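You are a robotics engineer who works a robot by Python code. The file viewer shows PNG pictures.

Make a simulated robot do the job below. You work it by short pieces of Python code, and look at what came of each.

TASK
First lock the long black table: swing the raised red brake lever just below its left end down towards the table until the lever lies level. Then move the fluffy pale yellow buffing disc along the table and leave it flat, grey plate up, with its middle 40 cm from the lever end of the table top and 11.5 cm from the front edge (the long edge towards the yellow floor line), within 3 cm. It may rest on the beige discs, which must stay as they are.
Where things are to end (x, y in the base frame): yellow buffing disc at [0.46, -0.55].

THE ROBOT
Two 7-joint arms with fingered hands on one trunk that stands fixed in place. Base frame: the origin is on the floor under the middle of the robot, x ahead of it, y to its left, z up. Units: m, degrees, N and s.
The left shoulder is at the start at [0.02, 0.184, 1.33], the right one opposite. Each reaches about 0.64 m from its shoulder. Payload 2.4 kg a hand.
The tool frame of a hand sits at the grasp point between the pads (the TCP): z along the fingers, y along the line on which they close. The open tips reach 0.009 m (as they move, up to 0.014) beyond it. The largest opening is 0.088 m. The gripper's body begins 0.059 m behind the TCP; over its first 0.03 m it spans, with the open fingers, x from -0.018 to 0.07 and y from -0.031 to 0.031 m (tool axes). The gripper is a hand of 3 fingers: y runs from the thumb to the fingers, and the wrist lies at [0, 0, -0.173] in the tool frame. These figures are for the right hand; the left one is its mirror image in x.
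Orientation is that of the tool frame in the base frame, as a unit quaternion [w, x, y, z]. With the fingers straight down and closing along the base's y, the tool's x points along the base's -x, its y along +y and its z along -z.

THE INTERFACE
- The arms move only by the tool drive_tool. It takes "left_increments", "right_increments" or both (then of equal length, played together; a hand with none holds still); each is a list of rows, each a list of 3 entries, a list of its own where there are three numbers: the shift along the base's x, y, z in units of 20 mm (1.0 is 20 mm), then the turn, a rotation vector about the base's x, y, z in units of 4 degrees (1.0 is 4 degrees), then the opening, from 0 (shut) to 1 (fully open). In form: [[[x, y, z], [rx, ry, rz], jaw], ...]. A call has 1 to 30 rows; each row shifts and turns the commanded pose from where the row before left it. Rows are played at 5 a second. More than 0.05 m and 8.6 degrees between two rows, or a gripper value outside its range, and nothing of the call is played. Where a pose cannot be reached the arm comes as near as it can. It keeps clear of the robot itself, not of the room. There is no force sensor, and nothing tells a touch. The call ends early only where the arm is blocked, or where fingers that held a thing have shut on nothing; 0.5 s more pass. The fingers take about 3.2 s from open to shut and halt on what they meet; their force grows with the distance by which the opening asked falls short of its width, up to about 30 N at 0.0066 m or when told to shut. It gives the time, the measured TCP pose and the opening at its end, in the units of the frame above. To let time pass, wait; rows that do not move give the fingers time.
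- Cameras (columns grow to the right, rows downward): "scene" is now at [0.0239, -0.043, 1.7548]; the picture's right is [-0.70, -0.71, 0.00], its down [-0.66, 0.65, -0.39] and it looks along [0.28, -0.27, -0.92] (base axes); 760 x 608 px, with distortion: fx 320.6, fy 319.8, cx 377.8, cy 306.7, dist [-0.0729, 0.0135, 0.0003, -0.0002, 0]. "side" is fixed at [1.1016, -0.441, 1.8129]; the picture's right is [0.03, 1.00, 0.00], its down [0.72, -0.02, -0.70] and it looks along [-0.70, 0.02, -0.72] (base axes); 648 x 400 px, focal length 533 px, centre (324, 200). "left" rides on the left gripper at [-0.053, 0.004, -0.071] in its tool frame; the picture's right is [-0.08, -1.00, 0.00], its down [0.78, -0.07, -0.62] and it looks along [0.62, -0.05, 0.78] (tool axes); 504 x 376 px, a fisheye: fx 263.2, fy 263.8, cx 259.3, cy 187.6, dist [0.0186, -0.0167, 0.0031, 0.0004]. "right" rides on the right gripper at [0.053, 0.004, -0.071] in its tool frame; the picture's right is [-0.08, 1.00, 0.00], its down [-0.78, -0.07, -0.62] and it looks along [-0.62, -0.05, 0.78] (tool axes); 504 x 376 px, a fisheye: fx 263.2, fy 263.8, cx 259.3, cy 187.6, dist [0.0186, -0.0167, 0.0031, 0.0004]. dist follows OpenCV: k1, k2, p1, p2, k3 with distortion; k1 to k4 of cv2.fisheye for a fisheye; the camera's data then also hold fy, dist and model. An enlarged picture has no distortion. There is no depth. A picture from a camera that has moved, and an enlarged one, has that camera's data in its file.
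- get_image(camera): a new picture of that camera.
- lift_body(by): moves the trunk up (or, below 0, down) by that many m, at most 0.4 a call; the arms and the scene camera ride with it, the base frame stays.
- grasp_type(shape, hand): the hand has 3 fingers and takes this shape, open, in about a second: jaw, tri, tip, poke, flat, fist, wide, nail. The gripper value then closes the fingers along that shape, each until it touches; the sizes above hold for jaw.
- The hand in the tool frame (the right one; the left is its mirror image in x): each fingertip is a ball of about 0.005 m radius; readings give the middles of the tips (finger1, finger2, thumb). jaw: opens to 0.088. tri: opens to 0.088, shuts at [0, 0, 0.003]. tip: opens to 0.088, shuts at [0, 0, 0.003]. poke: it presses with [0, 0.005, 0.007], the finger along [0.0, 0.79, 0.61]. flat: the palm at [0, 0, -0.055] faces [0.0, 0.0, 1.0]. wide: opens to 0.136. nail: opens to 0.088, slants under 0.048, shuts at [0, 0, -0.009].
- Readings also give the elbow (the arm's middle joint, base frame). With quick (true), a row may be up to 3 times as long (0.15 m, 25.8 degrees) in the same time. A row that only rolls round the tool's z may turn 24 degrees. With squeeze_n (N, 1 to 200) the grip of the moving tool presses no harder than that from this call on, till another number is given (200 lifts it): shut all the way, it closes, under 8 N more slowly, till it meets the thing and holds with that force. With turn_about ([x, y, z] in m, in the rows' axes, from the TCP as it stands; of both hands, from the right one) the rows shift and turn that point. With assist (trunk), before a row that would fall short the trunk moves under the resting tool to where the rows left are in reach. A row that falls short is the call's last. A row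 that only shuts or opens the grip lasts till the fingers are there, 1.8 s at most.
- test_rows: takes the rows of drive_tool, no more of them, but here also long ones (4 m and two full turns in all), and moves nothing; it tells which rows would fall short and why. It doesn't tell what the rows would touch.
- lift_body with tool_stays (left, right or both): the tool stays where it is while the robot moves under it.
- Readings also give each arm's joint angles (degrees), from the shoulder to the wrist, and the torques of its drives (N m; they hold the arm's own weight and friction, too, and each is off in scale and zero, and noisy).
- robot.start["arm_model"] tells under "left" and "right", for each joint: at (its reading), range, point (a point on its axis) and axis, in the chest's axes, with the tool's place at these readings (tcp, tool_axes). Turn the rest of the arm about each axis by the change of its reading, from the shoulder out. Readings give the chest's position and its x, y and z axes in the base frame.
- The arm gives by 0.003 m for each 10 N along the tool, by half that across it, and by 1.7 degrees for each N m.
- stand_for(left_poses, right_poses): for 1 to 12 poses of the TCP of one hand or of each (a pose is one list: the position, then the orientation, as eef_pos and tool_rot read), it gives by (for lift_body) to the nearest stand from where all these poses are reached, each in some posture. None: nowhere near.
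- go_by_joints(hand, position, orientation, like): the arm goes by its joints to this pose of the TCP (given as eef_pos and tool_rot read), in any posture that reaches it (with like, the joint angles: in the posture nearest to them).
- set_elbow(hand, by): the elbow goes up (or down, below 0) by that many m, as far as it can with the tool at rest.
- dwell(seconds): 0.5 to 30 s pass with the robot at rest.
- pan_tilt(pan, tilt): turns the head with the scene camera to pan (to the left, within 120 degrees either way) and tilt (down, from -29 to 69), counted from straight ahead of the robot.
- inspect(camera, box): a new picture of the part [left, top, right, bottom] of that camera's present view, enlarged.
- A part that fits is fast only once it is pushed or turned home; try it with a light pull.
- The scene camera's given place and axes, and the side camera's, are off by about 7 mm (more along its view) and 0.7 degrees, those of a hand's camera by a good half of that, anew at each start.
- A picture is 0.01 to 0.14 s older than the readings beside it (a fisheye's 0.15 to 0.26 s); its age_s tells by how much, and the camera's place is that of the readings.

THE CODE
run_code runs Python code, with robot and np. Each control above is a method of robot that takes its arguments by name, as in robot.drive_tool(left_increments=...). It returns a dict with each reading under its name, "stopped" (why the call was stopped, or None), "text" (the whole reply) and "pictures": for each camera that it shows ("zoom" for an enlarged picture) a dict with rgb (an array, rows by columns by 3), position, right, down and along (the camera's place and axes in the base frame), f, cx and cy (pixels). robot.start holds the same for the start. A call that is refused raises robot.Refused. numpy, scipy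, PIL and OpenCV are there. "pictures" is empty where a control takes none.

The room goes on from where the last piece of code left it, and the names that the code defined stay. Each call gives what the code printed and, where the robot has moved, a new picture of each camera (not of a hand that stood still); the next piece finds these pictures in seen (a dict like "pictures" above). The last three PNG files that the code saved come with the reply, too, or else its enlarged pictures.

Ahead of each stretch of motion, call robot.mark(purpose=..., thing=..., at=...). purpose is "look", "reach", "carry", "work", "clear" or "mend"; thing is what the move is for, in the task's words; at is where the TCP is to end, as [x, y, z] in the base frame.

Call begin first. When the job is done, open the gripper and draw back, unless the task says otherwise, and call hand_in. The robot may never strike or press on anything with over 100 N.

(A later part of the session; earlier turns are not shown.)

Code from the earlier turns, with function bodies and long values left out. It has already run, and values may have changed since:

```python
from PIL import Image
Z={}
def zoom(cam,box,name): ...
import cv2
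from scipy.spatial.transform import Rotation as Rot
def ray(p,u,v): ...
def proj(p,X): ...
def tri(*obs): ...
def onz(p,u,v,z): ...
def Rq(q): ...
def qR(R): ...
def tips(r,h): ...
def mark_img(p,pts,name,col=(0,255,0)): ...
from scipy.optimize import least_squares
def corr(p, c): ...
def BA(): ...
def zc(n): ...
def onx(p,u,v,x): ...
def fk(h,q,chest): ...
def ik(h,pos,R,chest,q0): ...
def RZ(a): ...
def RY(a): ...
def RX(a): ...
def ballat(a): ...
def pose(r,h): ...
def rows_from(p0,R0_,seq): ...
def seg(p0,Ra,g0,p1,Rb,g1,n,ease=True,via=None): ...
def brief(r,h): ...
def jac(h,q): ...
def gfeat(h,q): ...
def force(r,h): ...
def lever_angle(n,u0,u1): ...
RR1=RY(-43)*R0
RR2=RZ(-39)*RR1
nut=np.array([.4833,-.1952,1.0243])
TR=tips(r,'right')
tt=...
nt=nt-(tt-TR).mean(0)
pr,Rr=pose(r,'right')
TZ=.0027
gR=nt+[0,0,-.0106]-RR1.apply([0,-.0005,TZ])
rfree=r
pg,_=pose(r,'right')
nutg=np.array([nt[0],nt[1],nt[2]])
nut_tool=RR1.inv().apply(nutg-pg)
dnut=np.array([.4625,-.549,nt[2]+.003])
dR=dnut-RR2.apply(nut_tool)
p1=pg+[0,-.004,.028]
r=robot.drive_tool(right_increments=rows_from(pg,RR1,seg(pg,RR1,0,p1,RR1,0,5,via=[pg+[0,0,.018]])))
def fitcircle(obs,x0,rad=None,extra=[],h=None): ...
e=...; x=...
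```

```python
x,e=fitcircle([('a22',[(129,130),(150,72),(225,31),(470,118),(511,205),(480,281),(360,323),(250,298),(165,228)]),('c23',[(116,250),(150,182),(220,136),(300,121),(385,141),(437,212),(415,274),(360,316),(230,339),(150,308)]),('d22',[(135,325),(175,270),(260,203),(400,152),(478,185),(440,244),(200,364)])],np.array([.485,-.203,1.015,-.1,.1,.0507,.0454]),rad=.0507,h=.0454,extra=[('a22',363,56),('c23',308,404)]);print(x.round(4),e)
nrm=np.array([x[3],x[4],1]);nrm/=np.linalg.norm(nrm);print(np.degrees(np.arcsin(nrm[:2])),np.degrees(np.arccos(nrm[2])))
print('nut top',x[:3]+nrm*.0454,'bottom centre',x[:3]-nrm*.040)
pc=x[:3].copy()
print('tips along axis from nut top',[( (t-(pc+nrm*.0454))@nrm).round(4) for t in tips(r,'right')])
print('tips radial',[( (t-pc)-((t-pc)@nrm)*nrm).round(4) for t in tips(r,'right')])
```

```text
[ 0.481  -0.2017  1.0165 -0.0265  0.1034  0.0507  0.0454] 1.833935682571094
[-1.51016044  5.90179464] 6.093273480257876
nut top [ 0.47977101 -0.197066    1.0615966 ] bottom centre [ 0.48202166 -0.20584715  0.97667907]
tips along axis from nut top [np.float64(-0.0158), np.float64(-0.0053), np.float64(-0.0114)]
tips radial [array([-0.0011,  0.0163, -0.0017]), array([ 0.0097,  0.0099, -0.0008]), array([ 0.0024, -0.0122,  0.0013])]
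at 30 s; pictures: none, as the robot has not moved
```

```python
pr,Rr=pose(r,'right')
ax=np.cross(nrm,[0,0,1]);Rlev=Rot.from_rotvec(ax/np.linalg.norm(ax)*np.arccos(nrm[2]))
zz=(Rlev*Rr).apply([0,0,1]);hd=np.degrees(np.arctan2(zz[1],zz[0]));RR2=RZ(-39-hd)*Rlev*Rr;print(hd,np.degrees(np.arccos(-zz[2])))
pct=Rr.inv().apply(pc-pr)
pcd=np.array([.4620,-.549,.9955])
def sm(t): t=np.clip(t,0,1);return .2*t+.8*(3*t*t-2*t**3)
N=27;sq=[];w=(RR2*Rr.inv()).as_rotvec()
for i in range(1,N+1):
    s=sm(i/22);c=pc+(pcd-pc)*s
    ztop=1.026;c[2]=pc[2]+(ztop-pc[2])*sm(i/6)+(pcd[2]-ztop)*sm((i-17)/10)
    R=Rot.from_rotvec(w*sm(i/21))*Rr
    sq.append((c-R.apply(pct),R,0.0))
rows=rows_from(pr,Rr,sq)
print([np.linalg.norm(p-R.apply([0,0,.173])-[.0208,-.184,1.129]).round(3) for p,R,_ in sq[-10:]])
t=robot.test_rows(right_increments=rows)['text'];print(t)
if t.startswith('every row'):
    robot.mark(purpose='carry',thing='yellow buffing disc',at=sq[-1][0].round(4).tolist())
    r=robot.drive_tool(right_increments=rows);brief(r,'right');print(sq[-1][0],force(r,'right'))
    for cam,box,n in [('right',[70,0,400,210],'c24'),('side',[200,215,325,335],'a24'),('left',[205,300,310,360],'d24')]:
        zoom(cam,box,n)
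```

```text
6.669173315201149 41.75728947769883
[np.float64(0.441), np.float64(0.449), np.float64(0.454), np.float64(0.459), np.float64(0.461), np.float64(0.461), np.float64(0.46), np.float64(0.46), np.float64(0.46), np.float64(0.46)]
every row is in reach
right fingertips at the last pose, as now bent (base frame): [[0.472, -0.536, 1.026], [0.474, -0.549, 1.037], [0.454, -0.559, 1.031]]
stopped None t 36.0
  eef_pos [0.4598, -0.551, 1.0312]
  tool_rot [0.345, 0.382, 0.852, -0.094]
  gripper_width 0.0163
  fingertips [[0.0084, 0.015, 0.0038], [-0.0081, 0.0093, 0.0032], [0.0007, -0.0133, 0.0022]]
  joint angles [112.8, 36.7, -17.9, 29.6, 5.3, -36.6, -83.6]
  joint torques [8.16, -2.78, -0.07, -2.85, -0.03, 0.55, -0.03]
  chest [0.0012, -0.0004, 1.1285]
  tips [[0.4686, -0.5373, 1.0244], [0.4719, -0.5507, 1.0351], [0.4511, -0.5607, 1.0277]]
[ 0.46220034 -0.55101354  1.03137801] (array([-1.7,  1.3, -1.8]), array([ 0.17, -0.16,  0.01,  0.18, -0.05,  0.02, -0.03]))
c24 (504, 504, 3) {'position': array([ 0.4032, -0.4848,  1.0498]), 'right': array([0.7517, 0.6403, 0.1581]), 'down': array([-8.000e-04, -2.389e-01,  9.710e-01]), 'along': array([ 0.6595, -0.7301, -0.1791]), 'f': 271.6, 'cx': 304.6, 'cy': 388.5, 'age_s': 0.194}
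a24 (400, 648, 3) {'position': array([ 1.1016, -0.441 ,  1.8129]), 'right': array([0.0324, 0.9995, 0.    ]), 'down': array([ 0.7167, -0.0233, -0.697 ]), 'along': array([-0.6967,  0.0226, -0.717 ]), 'f': 1777.1, 'cx': 529.0, 'cy': -50.0, 'age_s': 0.087}
d24 (504, 504, 3) {'position': array([0.3721, 0.1051, 1.0853]), 'right': array([0.9273, 0.0798, 0.3656]), 'down': array([-0.2085, -0.7011,  0.6818]), 'along': array([ 0.3108, -0.7086, -0.6335]), 'f': 1067.4, 'cx': 260.7, 'cy': -402.6, 'age_s': 0.174}
at 36 s; pictures: scene, right, side, c24.png, a24.png, d24.png
```

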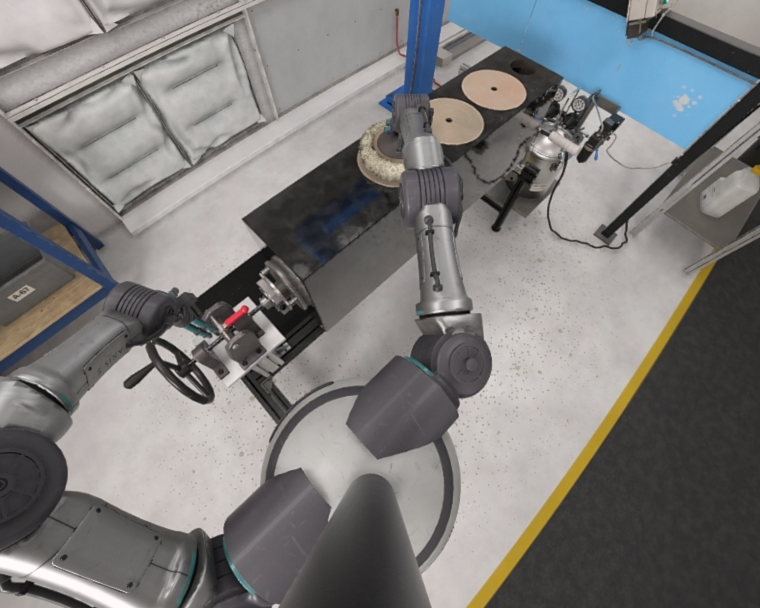

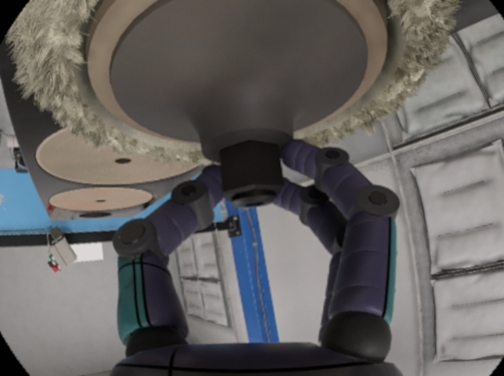

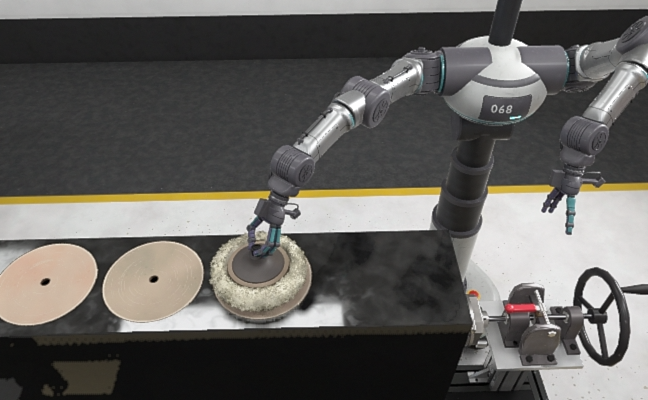

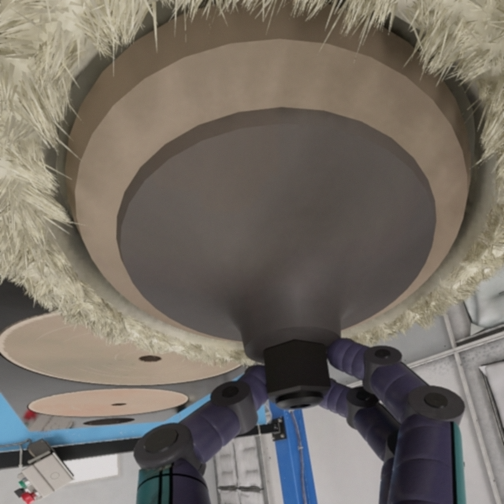

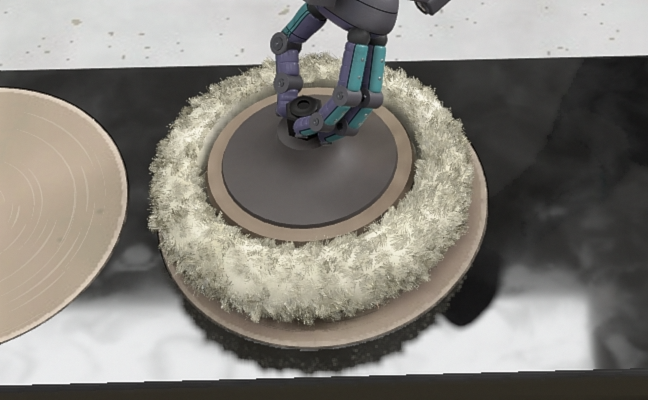

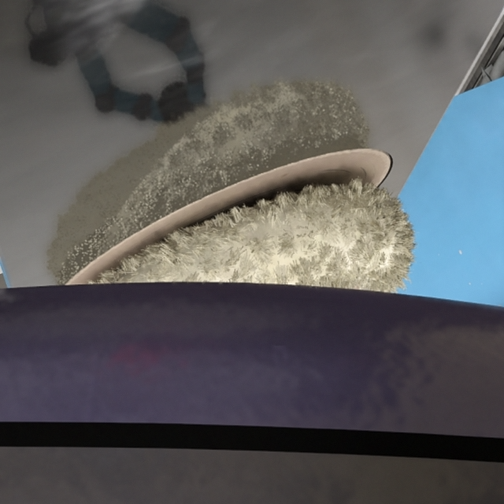

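```python
x,e=fitcircle([('a24',[(222,168),(236,128),(270,104),(385,122),(397,158),(375,199),(310,224),(250,208)]),('c24',[(121,240),(152,178),(220,138),(300,126),(385,150),(435,218),(412,277),(355,316),(225,333),(152,303)])],np.array([.462,-.549,.995,-.01,.01,.0507,.0454]),rad=.0507,h=.0454,extra=[('a24',304,103),('c24',297,403)]);print(x.round(4),e)
print(np.degrees(np.arctan(x[3:5])))
zoom('side',[425,220,495,345],'a25');zoom('scene',[230,195,325,295],'b25');zoom('left',[170,190,365,290],'d25')
```

```text
[ 0.4615 -0.5502  0.9942 -0.0485 -0.0136  0.0507  0.0454] 2.107074334152294
[-2.77654932 -0.7808245 ]
a25 (400, 648, 3) {'position': array([ 1.1016, -0.441 ,  1.8129]), 'right': array([0.0324, 0.9995, 0.    ]), 'down': array([ 0.7167, -0.0233, -0.697 ]), 'along': array([-0.6967,  0.0226, -0.717 ]), 'f': 1706.0, 'cx': -111.2, 'cy': -64.0, 'age_s': 0.087}
b25 (607, 760, 3) {'position': array([ 0.0242, -0.0434,  1.5548]), 'right': array([-7.024e-01, -7.118e-01,  1.000e-04]), 'down': array([-0.6564,  0.6478, -0.3866]), 'along': array([ 0.2751, -0.2716, -0.9222]), 'f': 1886.9, 'cx': 981.0, 'cy': 675.6, 'age_s': 0.096}
d25 (504, 504, 3) {'position': array([0.3721, 0.1051, 1.0853]), 'right': array([0.9273, 0.0798, 0.3656]), 'down': array([-0.2085, -0.7011,  0.6818]), 'along': array([ 0.3108, -0.7086, -0.6335]), 'f': 615.8, 'cx': 228.4, 'cy': 116.0, 'age_s': 0.174}
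at 36 s; pictures: a25.png, b25.png, d25.png
```

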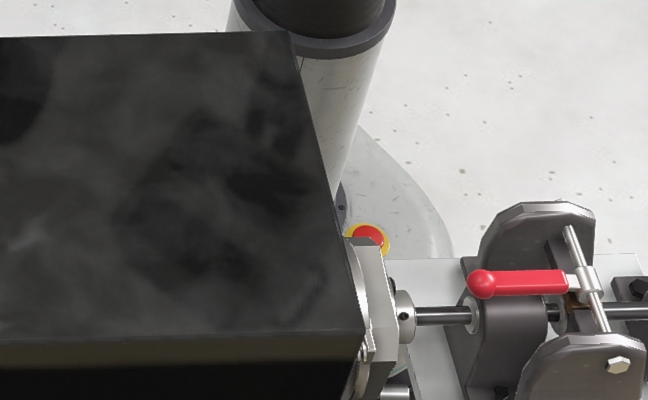

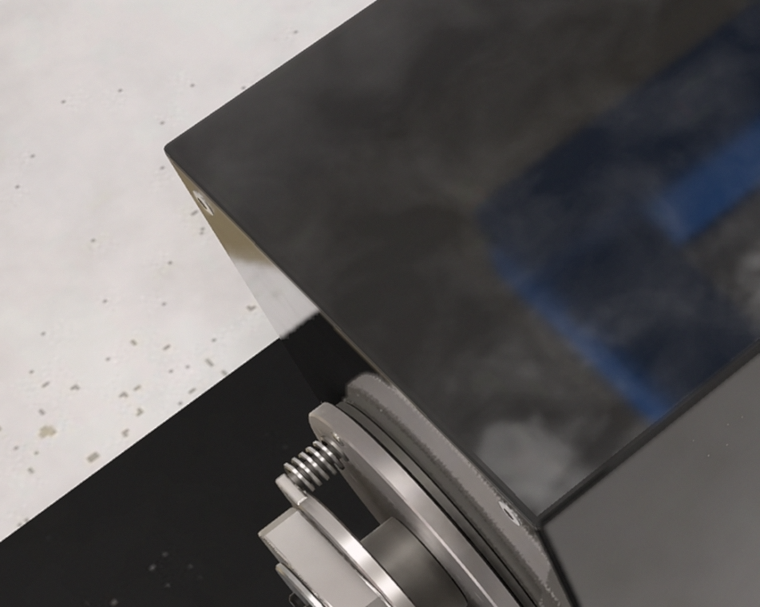

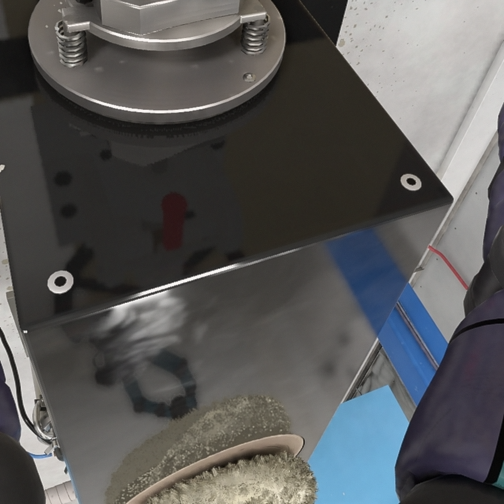

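```python
print('front corner',tri((zc('a25'),289,31),(zc('b25'),540,529),(zc('d25'),24,331)),'back corner',tri((zc('a25'),363,333),(zc('b25'),165,149),(zc('d25'),452,201)))
r=robot.drive_tool(right_increments=[[[0,0,-.13],[0,0,0],0.0],[[0,0,-.08],[0,0,0],0.0]]);brief(r,'right');print(force(r,'right'))
zoom('left',[205,300,310,360],'d26');zoom('side',[200,215,325,335],'a26')
```

```text
front corner (array([ 0.3516, -0.1511,  0.9495]), [0.0006, 0.0018, 0.0019]) back corner (array([ 0.5826, -0.1525,  0.9491]), [0.0009, 0.0011, 0.0006])
stopped None t 36.9
  eef_pos [0.4605, -0.5502, 1.0281]
  tool_rot [0.345, 0.382, 0.852, -0.094]
  gripper_width 0.0167
  fingertips [[0.0084, 0.015, 0.0038], [-0.0081, 0.0096, 0.0031], [0.0007, -0.0133, 0.0022]]
  joint angles [112.6, 36.6, -17.7, 30.2, 5.4, -35.8, -83.6]
  joint torques [8.22, -2.74, -0.16, -2.55, -0.04, 0.52, 0.03]
  chest [0.0012, -0.0003, 1.1285]
  tips [[0.4693, -0.5365, 1.0213], [0.4728, -0.5496, 1.0321], [0.4518, -0.5599, 1.0246]]
(array([-1.6,  1.3, -1.5]), array([ 0.36, -0.24, -0.05,  0.35, -0.05,  0.04,  0.03]))
d26 (504, 504, 3) {'position': array([0.3721, 0.1052, 1.0853]), 'right': array([0.9273, 0.0799, 0.3656]), 'down': array([-0.2085, -0.701 ,  0.6819]), 'along': array([ 0.3108, -0.7086, -0.6335]), 'f': 1067.4, 'cx': 260.7, 'cy': -402.6, 'age_s': 0.187}
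a26 (400, 648, 3) {'position': array([ 1.1016, -0.441 ,  1.8129]), 'right': array([0.0324, 0.9995, 0.    ]), 'down': array([ 0.7167, -0.0233, -0.697 ]), 'along': array([-0.6967,  0.0226, -0.717 ]), 'f': 1777.1, 'cx': 529.0, 'cy': -50.0, 'age_s': 0.099}
at 37 s; pictures: scene, right, side, d26.png, a26.png
```

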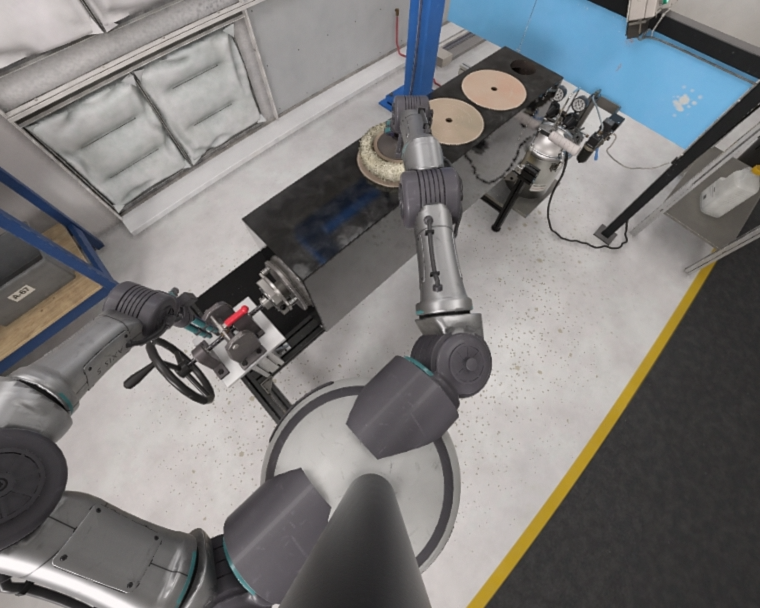

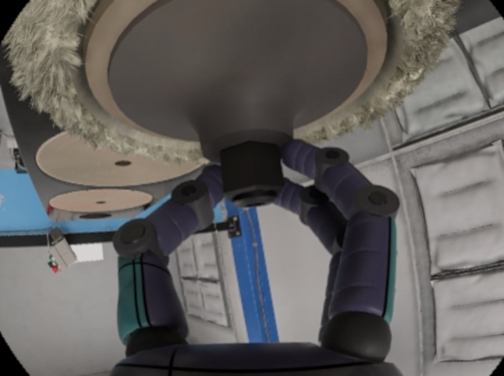

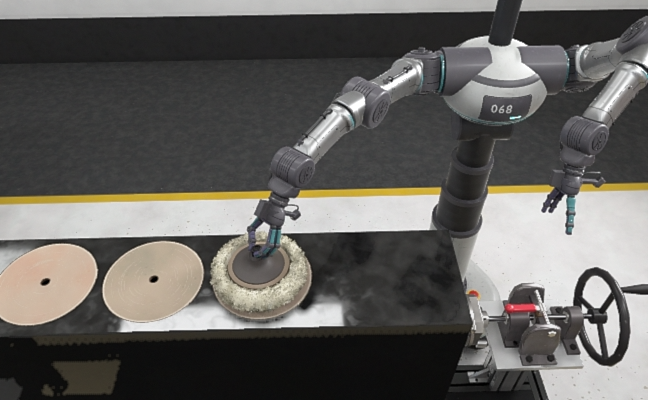

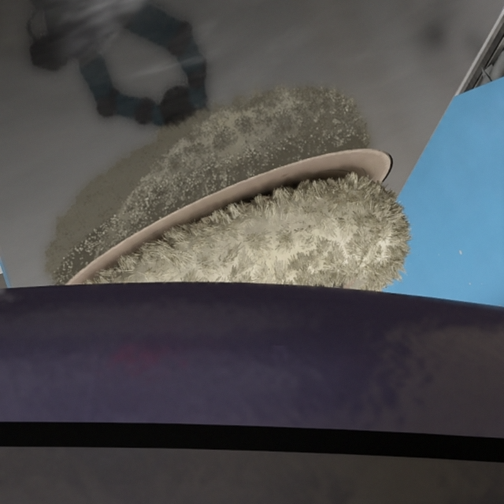

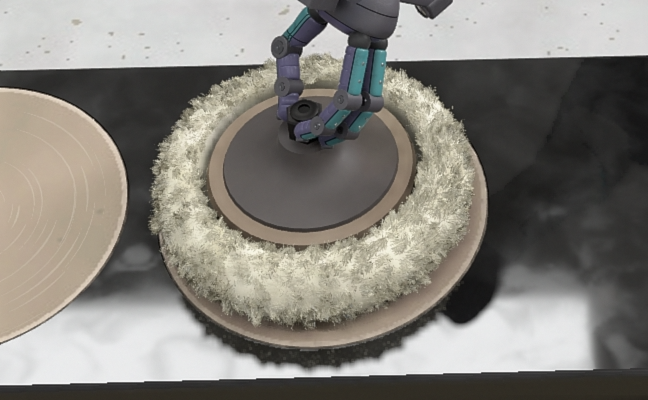

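```python
pr,Rr=pose(r,'right')
p0=pr+[0,0,-.0015]
r=robot.drive_tool(right_increments=[[[0,0,-.075],[0,0,0],0.0]]);print(r['right_joint torques'])
back=p0-Rr.apply([0,0,.14])+[0,0,.02]
robot.mark(purpose='clear',thing='yellow buffing disc',at=back.round(4).tolist())
sq=[(p0,Rr,.45)]+seg(p0,Rr,.6,back,Rr,1,11,via=[p0-Rr.apply([0,0,.03])+[0,0,.03]])
rows=rows_from(p0,Rr,sq)
t=robot.test_rows(right_increments=rows)['text'];print(t)
if t.startswith('every row'):
    r=robot.drive_tool(right_increments=rows);brief(r,'right')
zoom('side',[490,275,555,322],'a28');print(lever_angle('a28',270,420))
zoom('side',[200,215,325,335],'a27');zoom('side',[0,215,330,345],'aend');zoom('right',[150,0,350,130],'c27')
```

```text
[8.07, -2.7, -0.19, -2.56, 0.02, 0.47, 0.0]
every row is in reach
right fingertips at the last pose, as now bent (base frame): [[0.398, -0.478, 1.144], [0.401, -0.49, 1.155], [0.381, -0.501, 1.148]]
stopped None t 41.1
  eef_pos [0.3888, -0.4902, 1.1507]
  tool_rot [0.345, 0.382, 0.852, -0.095]
  gripper_width 0.0879
  fingertips [[0.0079, 0.0492, 0.0044], [-0.0085, 0.0498, 0.0037], [0.0009, -0.0504, 0.003]]
  joint angles [155.9, 19.8, -34.8, 76.7, -1.6, -30.5, -80.6]
  joint torques [4.39, -3.57, 0.34, -2.37, 0.01, 0.13, -0.05]
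  chest [0.0009, -0.0001, 1.1285]
  tips [[0.4226, -0.4535, 1.1472], [0.4304, -0.4624, 1.1586], [0.3538, -0.5257, 1.1427]]
a28 (400, 648, 3) {'position': array([ 1.1016, -0.441 ,  1.8129]), 'right': array([0.0324, 0.9995, 0.    ]), 'down': array([ 0.7167, -0.0233, -0.697 ]), 'along': array([-0.6967,  0.0226, -0.717 ]), 'f': 4537.4, 'cx': -1365.4, 'cy': -638.3, 'age_s': 0.097}
(np.float64(-0.3), array([ 0.4676, -0.0054,  0.8167]), array([0.4676, 0.0329, 0.8165]))
a27 (400, 648, 3) {'position': array([ 1.1016, -0.441 ,  1.8129]), 'right': array([0.0324, 0.9995, 0.    ]), 'down': array([ 0.7167, -0.0233, -0.697 ]), 'along': array([-0.6967,  0.0226, -0.717 ]), 'f': 1777.1, 'cx': 529.0, 'cy': -50.0, 'age_s': 0.097}
aend (400, 648, 3) {'position': array([ 1.1016, -0.441 ,  1.8129]), 'right': array([0.0324, 0.9995, 0.    ]), 'down': array([ 0.7167, -0.0233, -0.697 ]), 'along': array([-0.6967,  0.0226, -0.717 ]), 'f': 1046.9, 'cx': 636.2, 'cy': 42.9, 'age_s': 0.097}
c27 (504, 504, 3) {'position': array([ 0.3311, -0.4261,  1.1696]), 'right': array([0.752 , 0.6395, 0.1596]), 'down': array([-0.003 , -0.2388,  0.9711]), 'along': array([ 0.6592, -0.7307, -0.1776]), 'f': 516.7, 'cx': 278.4, 'cy': 547.5, 'age_s': 0.204}
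at 41 s; pictures: scene, right, side, a27.png, aend.png, c27.png
```

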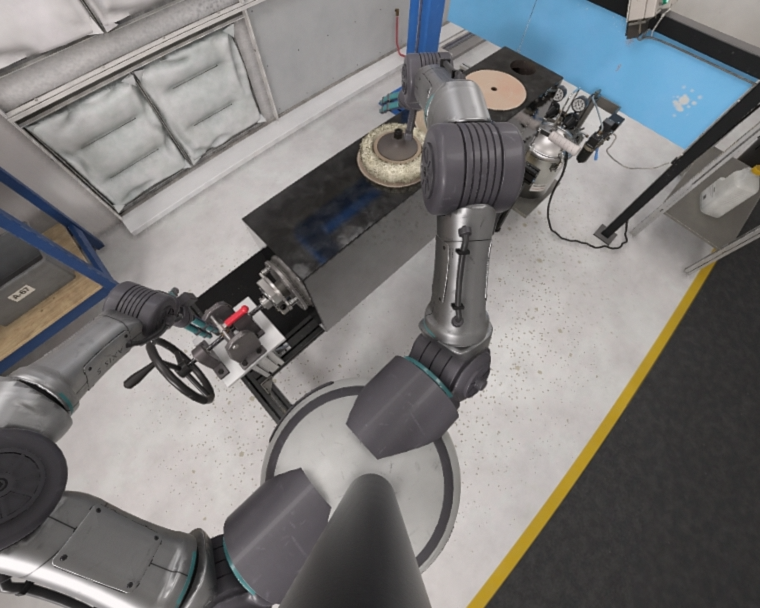

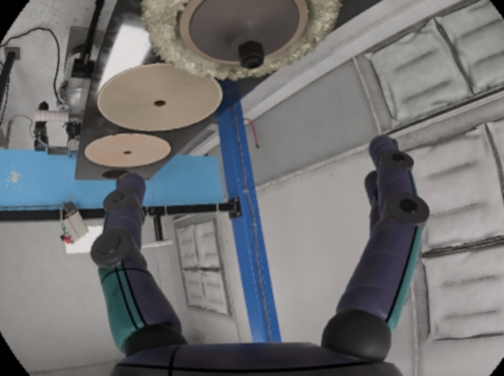

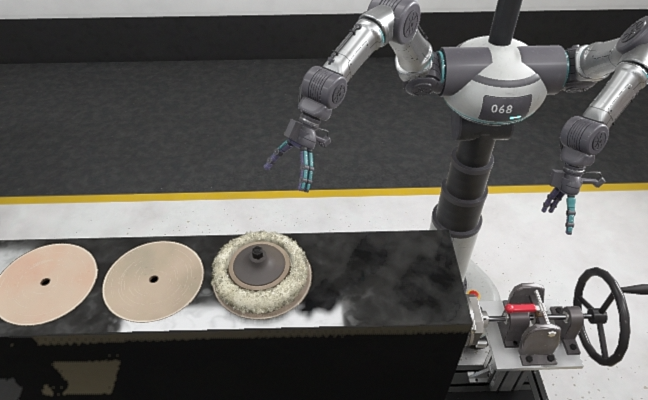

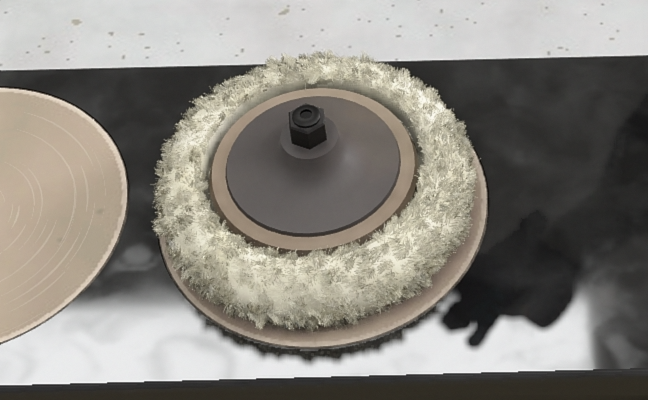

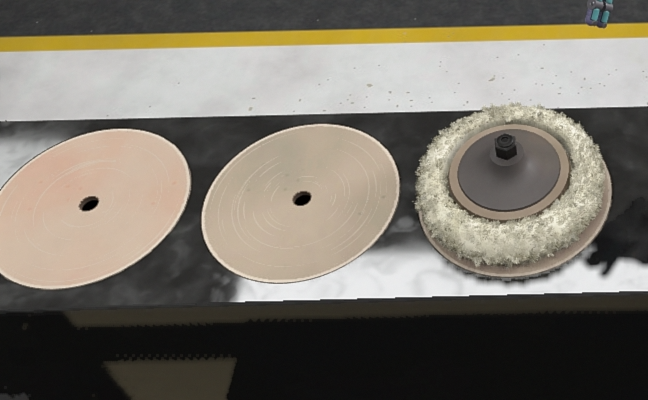

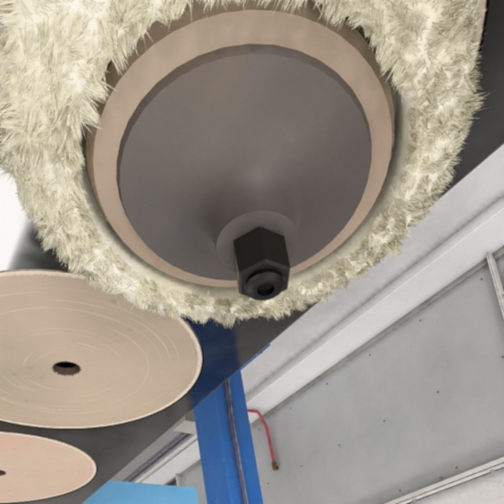

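```python
x,e=fitcircle([('a27',[(227,172),(240,128),(285,100),(365,108),(399,158),(378,205),(310,233),(250,214)]),('c27',[(120,180),(140,108),(200,62),(260,53),(335,82),(371,155),(345,225),(200,276),(140,235)])],np.array([.462,-.549,.992,-.01,.01,.0507,.0454]),rad=.0507,h=.0454,extra=[('a27',307,112),('c27',265,289)]);print(x.round(4),e,np.degrees(np.arctan(x[3:5])))
print('from end',-.152-x[1],'from front',x[0]-.352)
Image.fromarray(((Z['aref']['rgb'].astype(float)+Z['aend']['rgb'])/2).astype(np.uint8)).save('blend.png')
```

```text
[ 0.4604 -0.5498  0.989  -0.0109  0.0095  0.0507  0.0454] 1.2078059944274793 [-0.62391638  0.54647409]
from end 0.39783577872453246 from front 0.1083775964313689
at 41 s; pictures: blend.png
```

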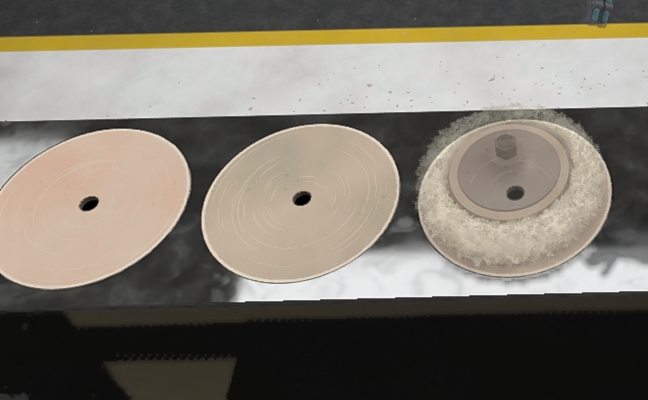

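Request:
hand_in()

```text
Handed in.
```

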